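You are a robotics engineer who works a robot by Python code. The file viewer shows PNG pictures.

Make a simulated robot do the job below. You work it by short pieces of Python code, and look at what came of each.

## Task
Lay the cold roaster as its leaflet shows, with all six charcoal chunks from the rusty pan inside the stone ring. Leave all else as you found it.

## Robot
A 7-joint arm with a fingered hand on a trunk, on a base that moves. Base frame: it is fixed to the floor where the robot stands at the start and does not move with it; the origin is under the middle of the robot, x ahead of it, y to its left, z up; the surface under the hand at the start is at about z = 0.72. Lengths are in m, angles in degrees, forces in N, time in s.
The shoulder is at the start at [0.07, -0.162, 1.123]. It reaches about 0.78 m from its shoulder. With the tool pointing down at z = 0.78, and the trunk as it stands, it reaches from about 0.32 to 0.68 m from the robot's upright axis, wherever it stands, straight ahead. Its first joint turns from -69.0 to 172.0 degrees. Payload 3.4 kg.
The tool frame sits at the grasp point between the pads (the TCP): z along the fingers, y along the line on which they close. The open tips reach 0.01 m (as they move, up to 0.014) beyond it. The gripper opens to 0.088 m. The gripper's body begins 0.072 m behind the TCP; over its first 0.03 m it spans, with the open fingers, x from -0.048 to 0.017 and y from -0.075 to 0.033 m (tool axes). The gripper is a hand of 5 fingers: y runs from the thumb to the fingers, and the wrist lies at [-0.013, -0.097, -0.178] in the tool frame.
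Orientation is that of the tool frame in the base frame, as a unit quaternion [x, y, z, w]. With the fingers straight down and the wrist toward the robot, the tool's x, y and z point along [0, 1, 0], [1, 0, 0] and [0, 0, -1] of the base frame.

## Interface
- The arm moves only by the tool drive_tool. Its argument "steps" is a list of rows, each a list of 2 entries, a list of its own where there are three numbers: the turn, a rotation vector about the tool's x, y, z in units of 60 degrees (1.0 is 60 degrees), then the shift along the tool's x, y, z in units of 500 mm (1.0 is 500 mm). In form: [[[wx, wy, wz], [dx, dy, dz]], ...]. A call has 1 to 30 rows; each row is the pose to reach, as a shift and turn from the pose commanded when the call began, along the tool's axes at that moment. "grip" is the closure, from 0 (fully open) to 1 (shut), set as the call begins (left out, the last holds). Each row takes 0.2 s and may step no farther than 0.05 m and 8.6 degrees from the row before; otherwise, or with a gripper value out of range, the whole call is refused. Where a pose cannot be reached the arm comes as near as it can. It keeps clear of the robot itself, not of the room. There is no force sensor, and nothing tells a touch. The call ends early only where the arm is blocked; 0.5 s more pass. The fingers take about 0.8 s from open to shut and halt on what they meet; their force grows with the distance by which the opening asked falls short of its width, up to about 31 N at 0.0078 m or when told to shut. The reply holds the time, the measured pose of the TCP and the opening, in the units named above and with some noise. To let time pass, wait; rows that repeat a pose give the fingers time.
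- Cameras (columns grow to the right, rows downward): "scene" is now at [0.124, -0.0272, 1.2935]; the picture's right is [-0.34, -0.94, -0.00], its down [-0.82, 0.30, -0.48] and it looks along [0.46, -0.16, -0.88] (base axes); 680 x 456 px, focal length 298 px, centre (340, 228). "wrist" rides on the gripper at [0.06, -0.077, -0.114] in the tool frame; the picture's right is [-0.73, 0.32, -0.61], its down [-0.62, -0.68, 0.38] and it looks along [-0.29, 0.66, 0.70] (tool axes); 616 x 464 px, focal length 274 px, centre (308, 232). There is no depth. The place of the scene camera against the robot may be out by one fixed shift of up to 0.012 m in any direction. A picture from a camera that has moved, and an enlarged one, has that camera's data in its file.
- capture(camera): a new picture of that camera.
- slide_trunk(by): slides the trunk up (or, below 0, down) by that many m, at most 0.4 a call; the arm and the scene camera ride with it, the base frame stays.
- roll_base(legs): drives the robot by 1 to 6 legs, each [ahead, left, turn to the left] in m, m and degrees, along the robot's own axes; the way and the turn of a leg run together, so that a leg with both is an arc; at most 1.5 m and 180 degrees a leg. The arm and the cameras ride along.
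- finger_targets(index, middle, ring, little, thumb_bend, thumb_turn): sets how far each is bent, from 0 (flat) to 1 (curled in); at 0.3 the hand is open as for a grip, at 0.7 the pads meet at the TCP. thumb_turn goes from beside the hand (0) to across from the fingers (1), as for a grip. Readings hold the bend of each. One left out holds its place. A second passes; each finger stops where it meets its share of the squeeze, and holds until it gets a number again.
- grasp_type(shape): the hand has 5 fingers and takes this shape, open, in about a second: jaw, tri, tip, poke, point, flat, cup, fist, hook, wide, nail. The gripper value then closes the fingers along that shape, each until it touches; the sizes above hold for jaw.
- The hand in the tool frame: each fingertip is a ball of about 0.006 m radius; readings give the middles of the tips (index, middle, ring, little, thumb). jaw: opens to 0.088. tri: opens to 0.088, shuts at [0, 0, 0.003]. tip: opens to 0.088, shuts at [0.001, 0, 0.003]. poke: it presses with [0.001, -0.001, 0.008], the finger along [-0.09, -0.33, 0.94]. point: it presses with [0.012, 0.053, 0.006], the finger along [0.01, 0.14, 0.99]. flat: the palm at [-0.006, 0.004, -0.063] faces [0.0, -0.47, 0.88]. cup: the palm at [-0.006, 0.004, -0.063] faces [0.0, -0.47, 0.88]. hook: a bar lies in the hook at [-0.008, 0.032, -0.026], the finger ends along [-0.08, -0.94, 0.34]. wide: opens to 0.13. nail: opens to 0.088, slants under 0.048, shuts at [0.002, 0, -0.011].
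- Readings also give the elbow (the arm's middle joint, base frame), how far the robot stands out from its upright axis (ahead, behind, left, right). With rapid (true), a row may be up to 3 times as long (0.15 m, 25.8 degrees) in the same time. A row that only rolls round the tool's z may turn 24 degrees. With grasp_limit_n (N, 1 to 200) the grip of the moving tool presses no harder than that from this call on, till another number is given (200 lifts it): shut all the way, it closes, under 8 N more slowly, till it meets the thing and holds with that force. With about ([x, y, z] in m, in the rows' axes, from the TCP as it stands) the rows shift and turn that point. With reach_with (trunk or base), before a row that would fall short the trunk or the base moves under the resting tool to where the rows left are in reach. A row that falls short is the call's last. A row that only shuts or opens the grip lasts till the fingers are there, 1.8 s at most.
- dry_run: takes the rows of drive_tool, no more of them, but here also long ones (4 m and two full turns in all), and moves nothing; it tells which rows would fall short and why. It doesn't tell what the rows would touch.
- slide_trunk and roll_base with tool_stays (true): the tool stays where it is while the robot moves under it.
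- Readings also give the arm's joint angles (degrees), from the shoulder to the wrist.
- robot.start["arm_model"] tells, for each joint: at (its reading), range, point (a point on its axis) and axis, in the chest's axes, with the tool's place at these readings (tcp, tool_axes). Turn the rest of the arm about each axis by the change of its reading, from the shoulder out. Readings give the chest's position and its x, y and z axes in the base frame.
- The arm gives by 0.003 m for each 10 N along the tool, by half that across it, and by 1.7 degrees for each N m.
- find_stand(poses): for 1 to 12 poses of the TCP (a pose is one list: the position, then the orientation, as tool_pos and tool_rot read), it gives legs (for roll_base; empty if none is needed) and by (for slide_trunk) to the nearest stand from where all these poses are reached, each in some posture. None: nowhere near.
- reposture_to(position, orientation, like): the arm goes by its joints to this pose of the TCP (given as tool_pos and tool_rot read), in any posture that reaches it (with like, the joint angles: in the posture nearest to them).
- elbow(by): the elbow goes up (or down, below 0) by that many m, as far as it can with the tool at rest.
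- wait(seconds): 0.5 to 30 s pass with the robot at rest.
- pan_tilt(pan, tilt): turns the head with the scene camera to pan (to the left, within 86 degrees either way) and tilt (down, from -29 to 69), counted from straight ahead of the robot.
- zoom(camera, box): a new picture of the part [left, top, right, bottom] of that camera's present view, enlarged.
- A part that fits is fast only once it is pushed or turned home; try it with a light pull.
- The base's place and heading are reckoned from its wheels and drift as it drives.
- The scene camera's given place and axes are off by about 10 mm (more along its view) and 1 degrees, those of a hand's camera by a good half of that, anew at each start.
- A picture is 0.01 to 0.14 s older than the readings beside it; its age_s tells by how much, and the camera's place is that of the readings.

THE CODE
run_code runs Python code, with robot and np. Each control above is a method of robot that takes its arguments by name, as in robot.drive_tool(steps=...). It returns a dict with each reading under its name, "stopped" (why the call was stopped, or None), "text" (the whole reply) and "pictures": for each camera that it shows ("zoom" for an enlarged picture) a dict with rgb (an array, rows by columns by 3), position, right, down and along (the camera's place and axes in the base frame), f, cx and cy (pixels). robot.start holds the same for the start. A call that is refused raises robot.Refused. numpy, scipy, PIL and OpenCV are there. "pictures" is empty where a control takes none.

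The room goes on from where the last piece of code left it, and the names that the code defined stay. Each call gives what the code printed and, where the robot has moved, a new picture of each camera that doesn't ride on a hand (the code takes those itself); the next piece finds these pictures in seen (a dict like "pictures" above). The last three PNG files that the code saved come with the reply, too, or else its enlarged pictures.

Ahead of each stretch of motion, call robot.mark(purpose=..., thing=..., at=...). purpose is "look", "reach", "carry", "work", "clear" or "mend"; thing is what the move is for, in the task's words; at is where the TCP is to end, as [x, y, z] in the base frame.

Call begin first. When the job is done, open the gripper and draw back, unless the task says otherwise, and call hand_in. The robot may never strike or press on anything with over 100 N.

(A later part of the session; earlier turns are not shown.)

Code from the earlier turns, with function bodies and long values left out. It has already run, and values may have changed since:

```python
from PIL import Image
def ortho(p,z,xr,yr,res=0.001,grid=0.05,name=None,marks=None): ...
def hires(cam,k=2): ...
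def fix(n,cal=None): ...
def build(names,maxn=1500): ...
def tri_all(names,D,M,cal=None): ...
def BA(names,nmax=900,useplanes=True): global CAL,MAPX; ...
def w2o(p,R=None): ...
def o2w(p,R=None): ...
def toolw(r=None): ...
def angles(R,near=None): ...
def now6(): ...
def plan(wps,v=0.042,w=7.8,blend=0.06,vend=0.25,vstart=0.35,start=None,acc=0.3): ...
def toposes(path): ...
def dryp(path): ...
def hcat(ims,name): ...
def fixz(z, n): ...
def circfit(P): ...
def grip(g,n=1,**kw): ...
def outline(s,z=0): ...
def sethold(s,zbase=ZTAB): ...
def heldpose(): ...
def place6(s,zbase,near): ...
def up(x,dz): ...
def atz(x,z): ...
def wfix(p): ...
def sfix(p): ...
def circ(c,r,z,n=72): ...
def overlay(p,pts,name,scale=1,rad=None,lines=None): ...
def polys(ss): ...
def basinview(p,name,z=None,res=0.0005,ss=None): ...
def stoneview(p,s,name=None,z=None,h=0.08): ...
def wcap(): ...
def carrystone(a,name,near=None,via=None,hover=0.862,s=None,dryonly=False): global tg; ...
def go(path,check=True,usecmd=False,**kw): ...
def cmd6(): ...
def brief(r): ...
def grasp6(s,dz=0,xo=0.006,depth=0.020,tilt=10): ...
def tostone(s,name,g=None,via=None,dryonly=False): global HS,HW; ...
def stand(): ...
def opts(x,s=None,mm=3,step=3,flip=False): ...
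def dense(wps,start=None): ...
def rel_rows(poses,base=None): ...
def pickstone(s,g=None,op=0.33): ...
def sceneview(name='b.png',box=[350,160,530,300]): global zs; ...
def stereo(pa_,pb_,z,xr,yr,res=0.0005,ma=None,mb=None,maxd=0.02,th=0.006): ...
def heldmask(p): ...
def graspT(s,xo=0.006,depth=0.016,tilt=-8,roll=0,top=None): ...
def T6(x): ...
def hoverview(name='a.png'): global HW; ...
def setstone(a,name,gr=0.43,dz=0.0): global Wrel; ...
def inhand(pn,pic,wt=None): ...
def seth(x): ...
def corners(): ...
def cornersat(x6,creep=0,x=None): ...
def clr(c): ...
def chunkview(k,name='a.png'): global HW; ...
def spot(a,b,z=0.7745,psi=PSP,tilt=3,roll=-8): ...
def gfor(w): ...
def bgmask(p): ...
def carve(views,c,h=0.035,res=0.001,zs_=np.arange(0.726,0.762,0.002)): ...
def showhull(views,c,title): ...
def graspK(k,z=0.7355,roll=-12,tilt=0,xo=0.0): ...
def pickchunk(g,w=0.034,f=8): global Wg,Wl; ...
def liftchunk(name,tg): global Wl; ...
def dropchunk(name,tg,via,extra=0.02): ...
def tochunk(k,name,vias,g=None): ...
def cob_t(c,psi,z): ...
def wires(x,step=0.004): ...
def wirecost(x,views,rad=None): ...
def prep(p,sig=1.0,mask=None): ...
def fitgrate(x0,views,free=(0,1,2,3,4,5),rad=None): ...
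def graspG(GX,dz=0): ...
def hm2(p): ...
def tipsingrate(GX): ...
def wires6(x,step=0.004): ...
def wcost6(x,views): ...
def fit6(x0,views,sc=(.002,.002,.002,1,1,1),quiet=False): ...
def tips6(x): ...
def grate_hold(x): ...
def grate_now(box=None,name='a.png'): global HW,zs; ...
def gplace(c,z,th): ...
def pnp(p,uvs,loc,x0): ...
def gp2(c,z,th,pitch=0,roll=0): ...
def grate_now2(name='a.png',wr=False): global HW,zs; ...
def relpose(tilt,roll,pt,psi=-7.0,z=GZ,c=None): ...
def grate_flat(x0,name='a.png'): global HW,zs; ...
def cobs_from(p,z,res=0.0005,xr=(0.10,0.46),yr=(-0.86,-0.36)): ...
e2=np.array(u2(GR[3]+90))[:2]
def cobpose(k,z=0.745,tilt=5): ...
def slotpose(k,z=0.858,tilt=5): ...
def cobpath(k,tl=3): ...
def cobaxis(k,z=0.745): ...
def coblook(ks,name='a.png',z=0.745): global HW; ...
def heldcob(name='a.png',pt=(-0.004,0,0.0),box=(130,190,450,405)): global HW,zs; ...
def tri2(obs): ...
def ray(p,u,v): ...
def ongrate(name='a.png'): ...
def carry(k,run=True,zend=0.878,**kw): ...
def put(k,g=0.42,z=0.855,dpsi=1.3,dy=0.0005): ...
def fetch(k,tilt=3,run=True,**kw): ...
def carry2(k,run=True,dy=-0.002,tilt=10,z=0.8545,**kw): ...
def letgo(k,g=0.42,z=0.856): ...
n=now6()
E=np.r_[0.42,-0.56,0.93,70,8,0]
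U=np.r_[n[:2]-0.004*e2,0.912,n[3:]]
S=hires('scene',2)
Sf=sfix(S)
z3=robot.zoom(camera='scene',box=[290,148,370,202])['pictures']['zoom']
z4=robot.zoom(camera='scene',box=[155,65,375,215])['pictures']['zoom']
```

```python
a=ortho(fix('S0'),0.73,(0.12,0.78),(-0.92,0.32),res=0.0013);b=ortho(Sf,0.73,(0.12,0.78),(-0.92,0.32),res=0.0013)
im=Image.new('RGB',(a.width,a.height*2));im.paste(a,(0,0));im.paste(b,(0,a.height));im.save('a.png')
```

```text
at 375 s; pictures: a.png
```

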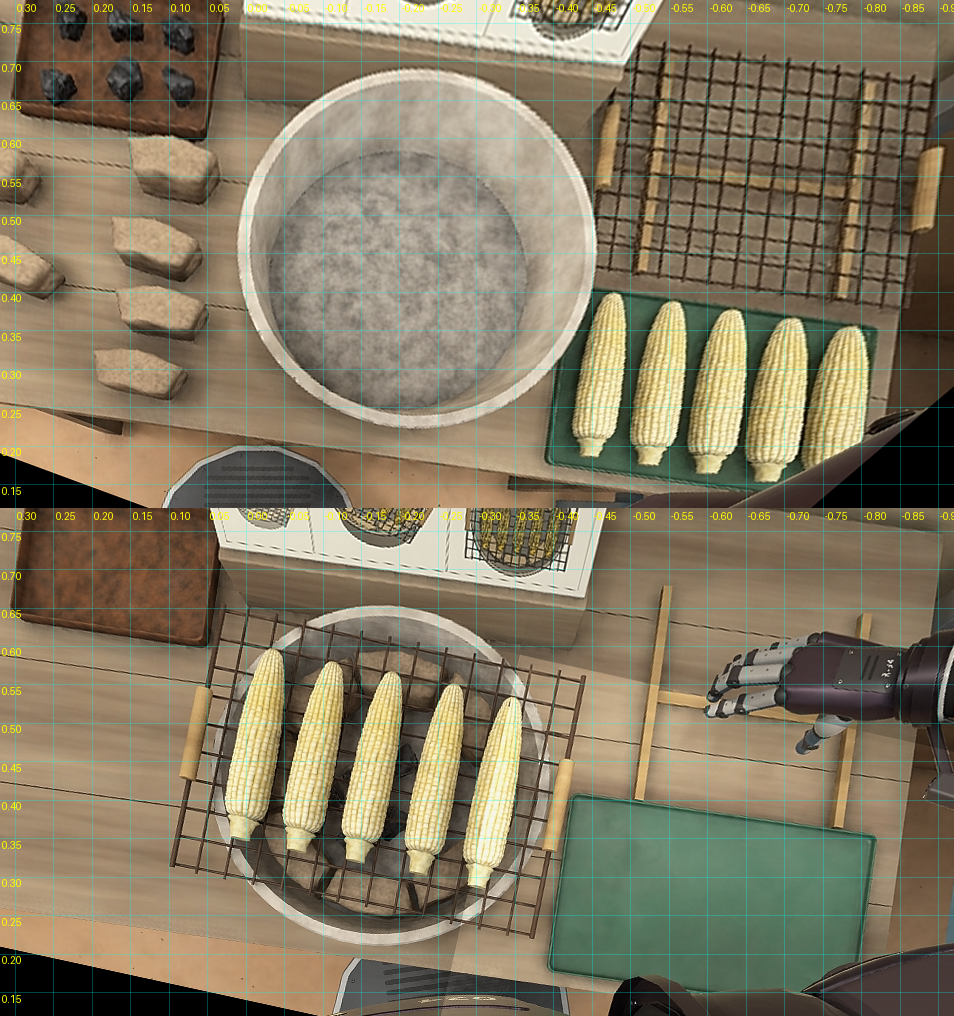

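Request:
hand_in()

```text
Handed in.
```

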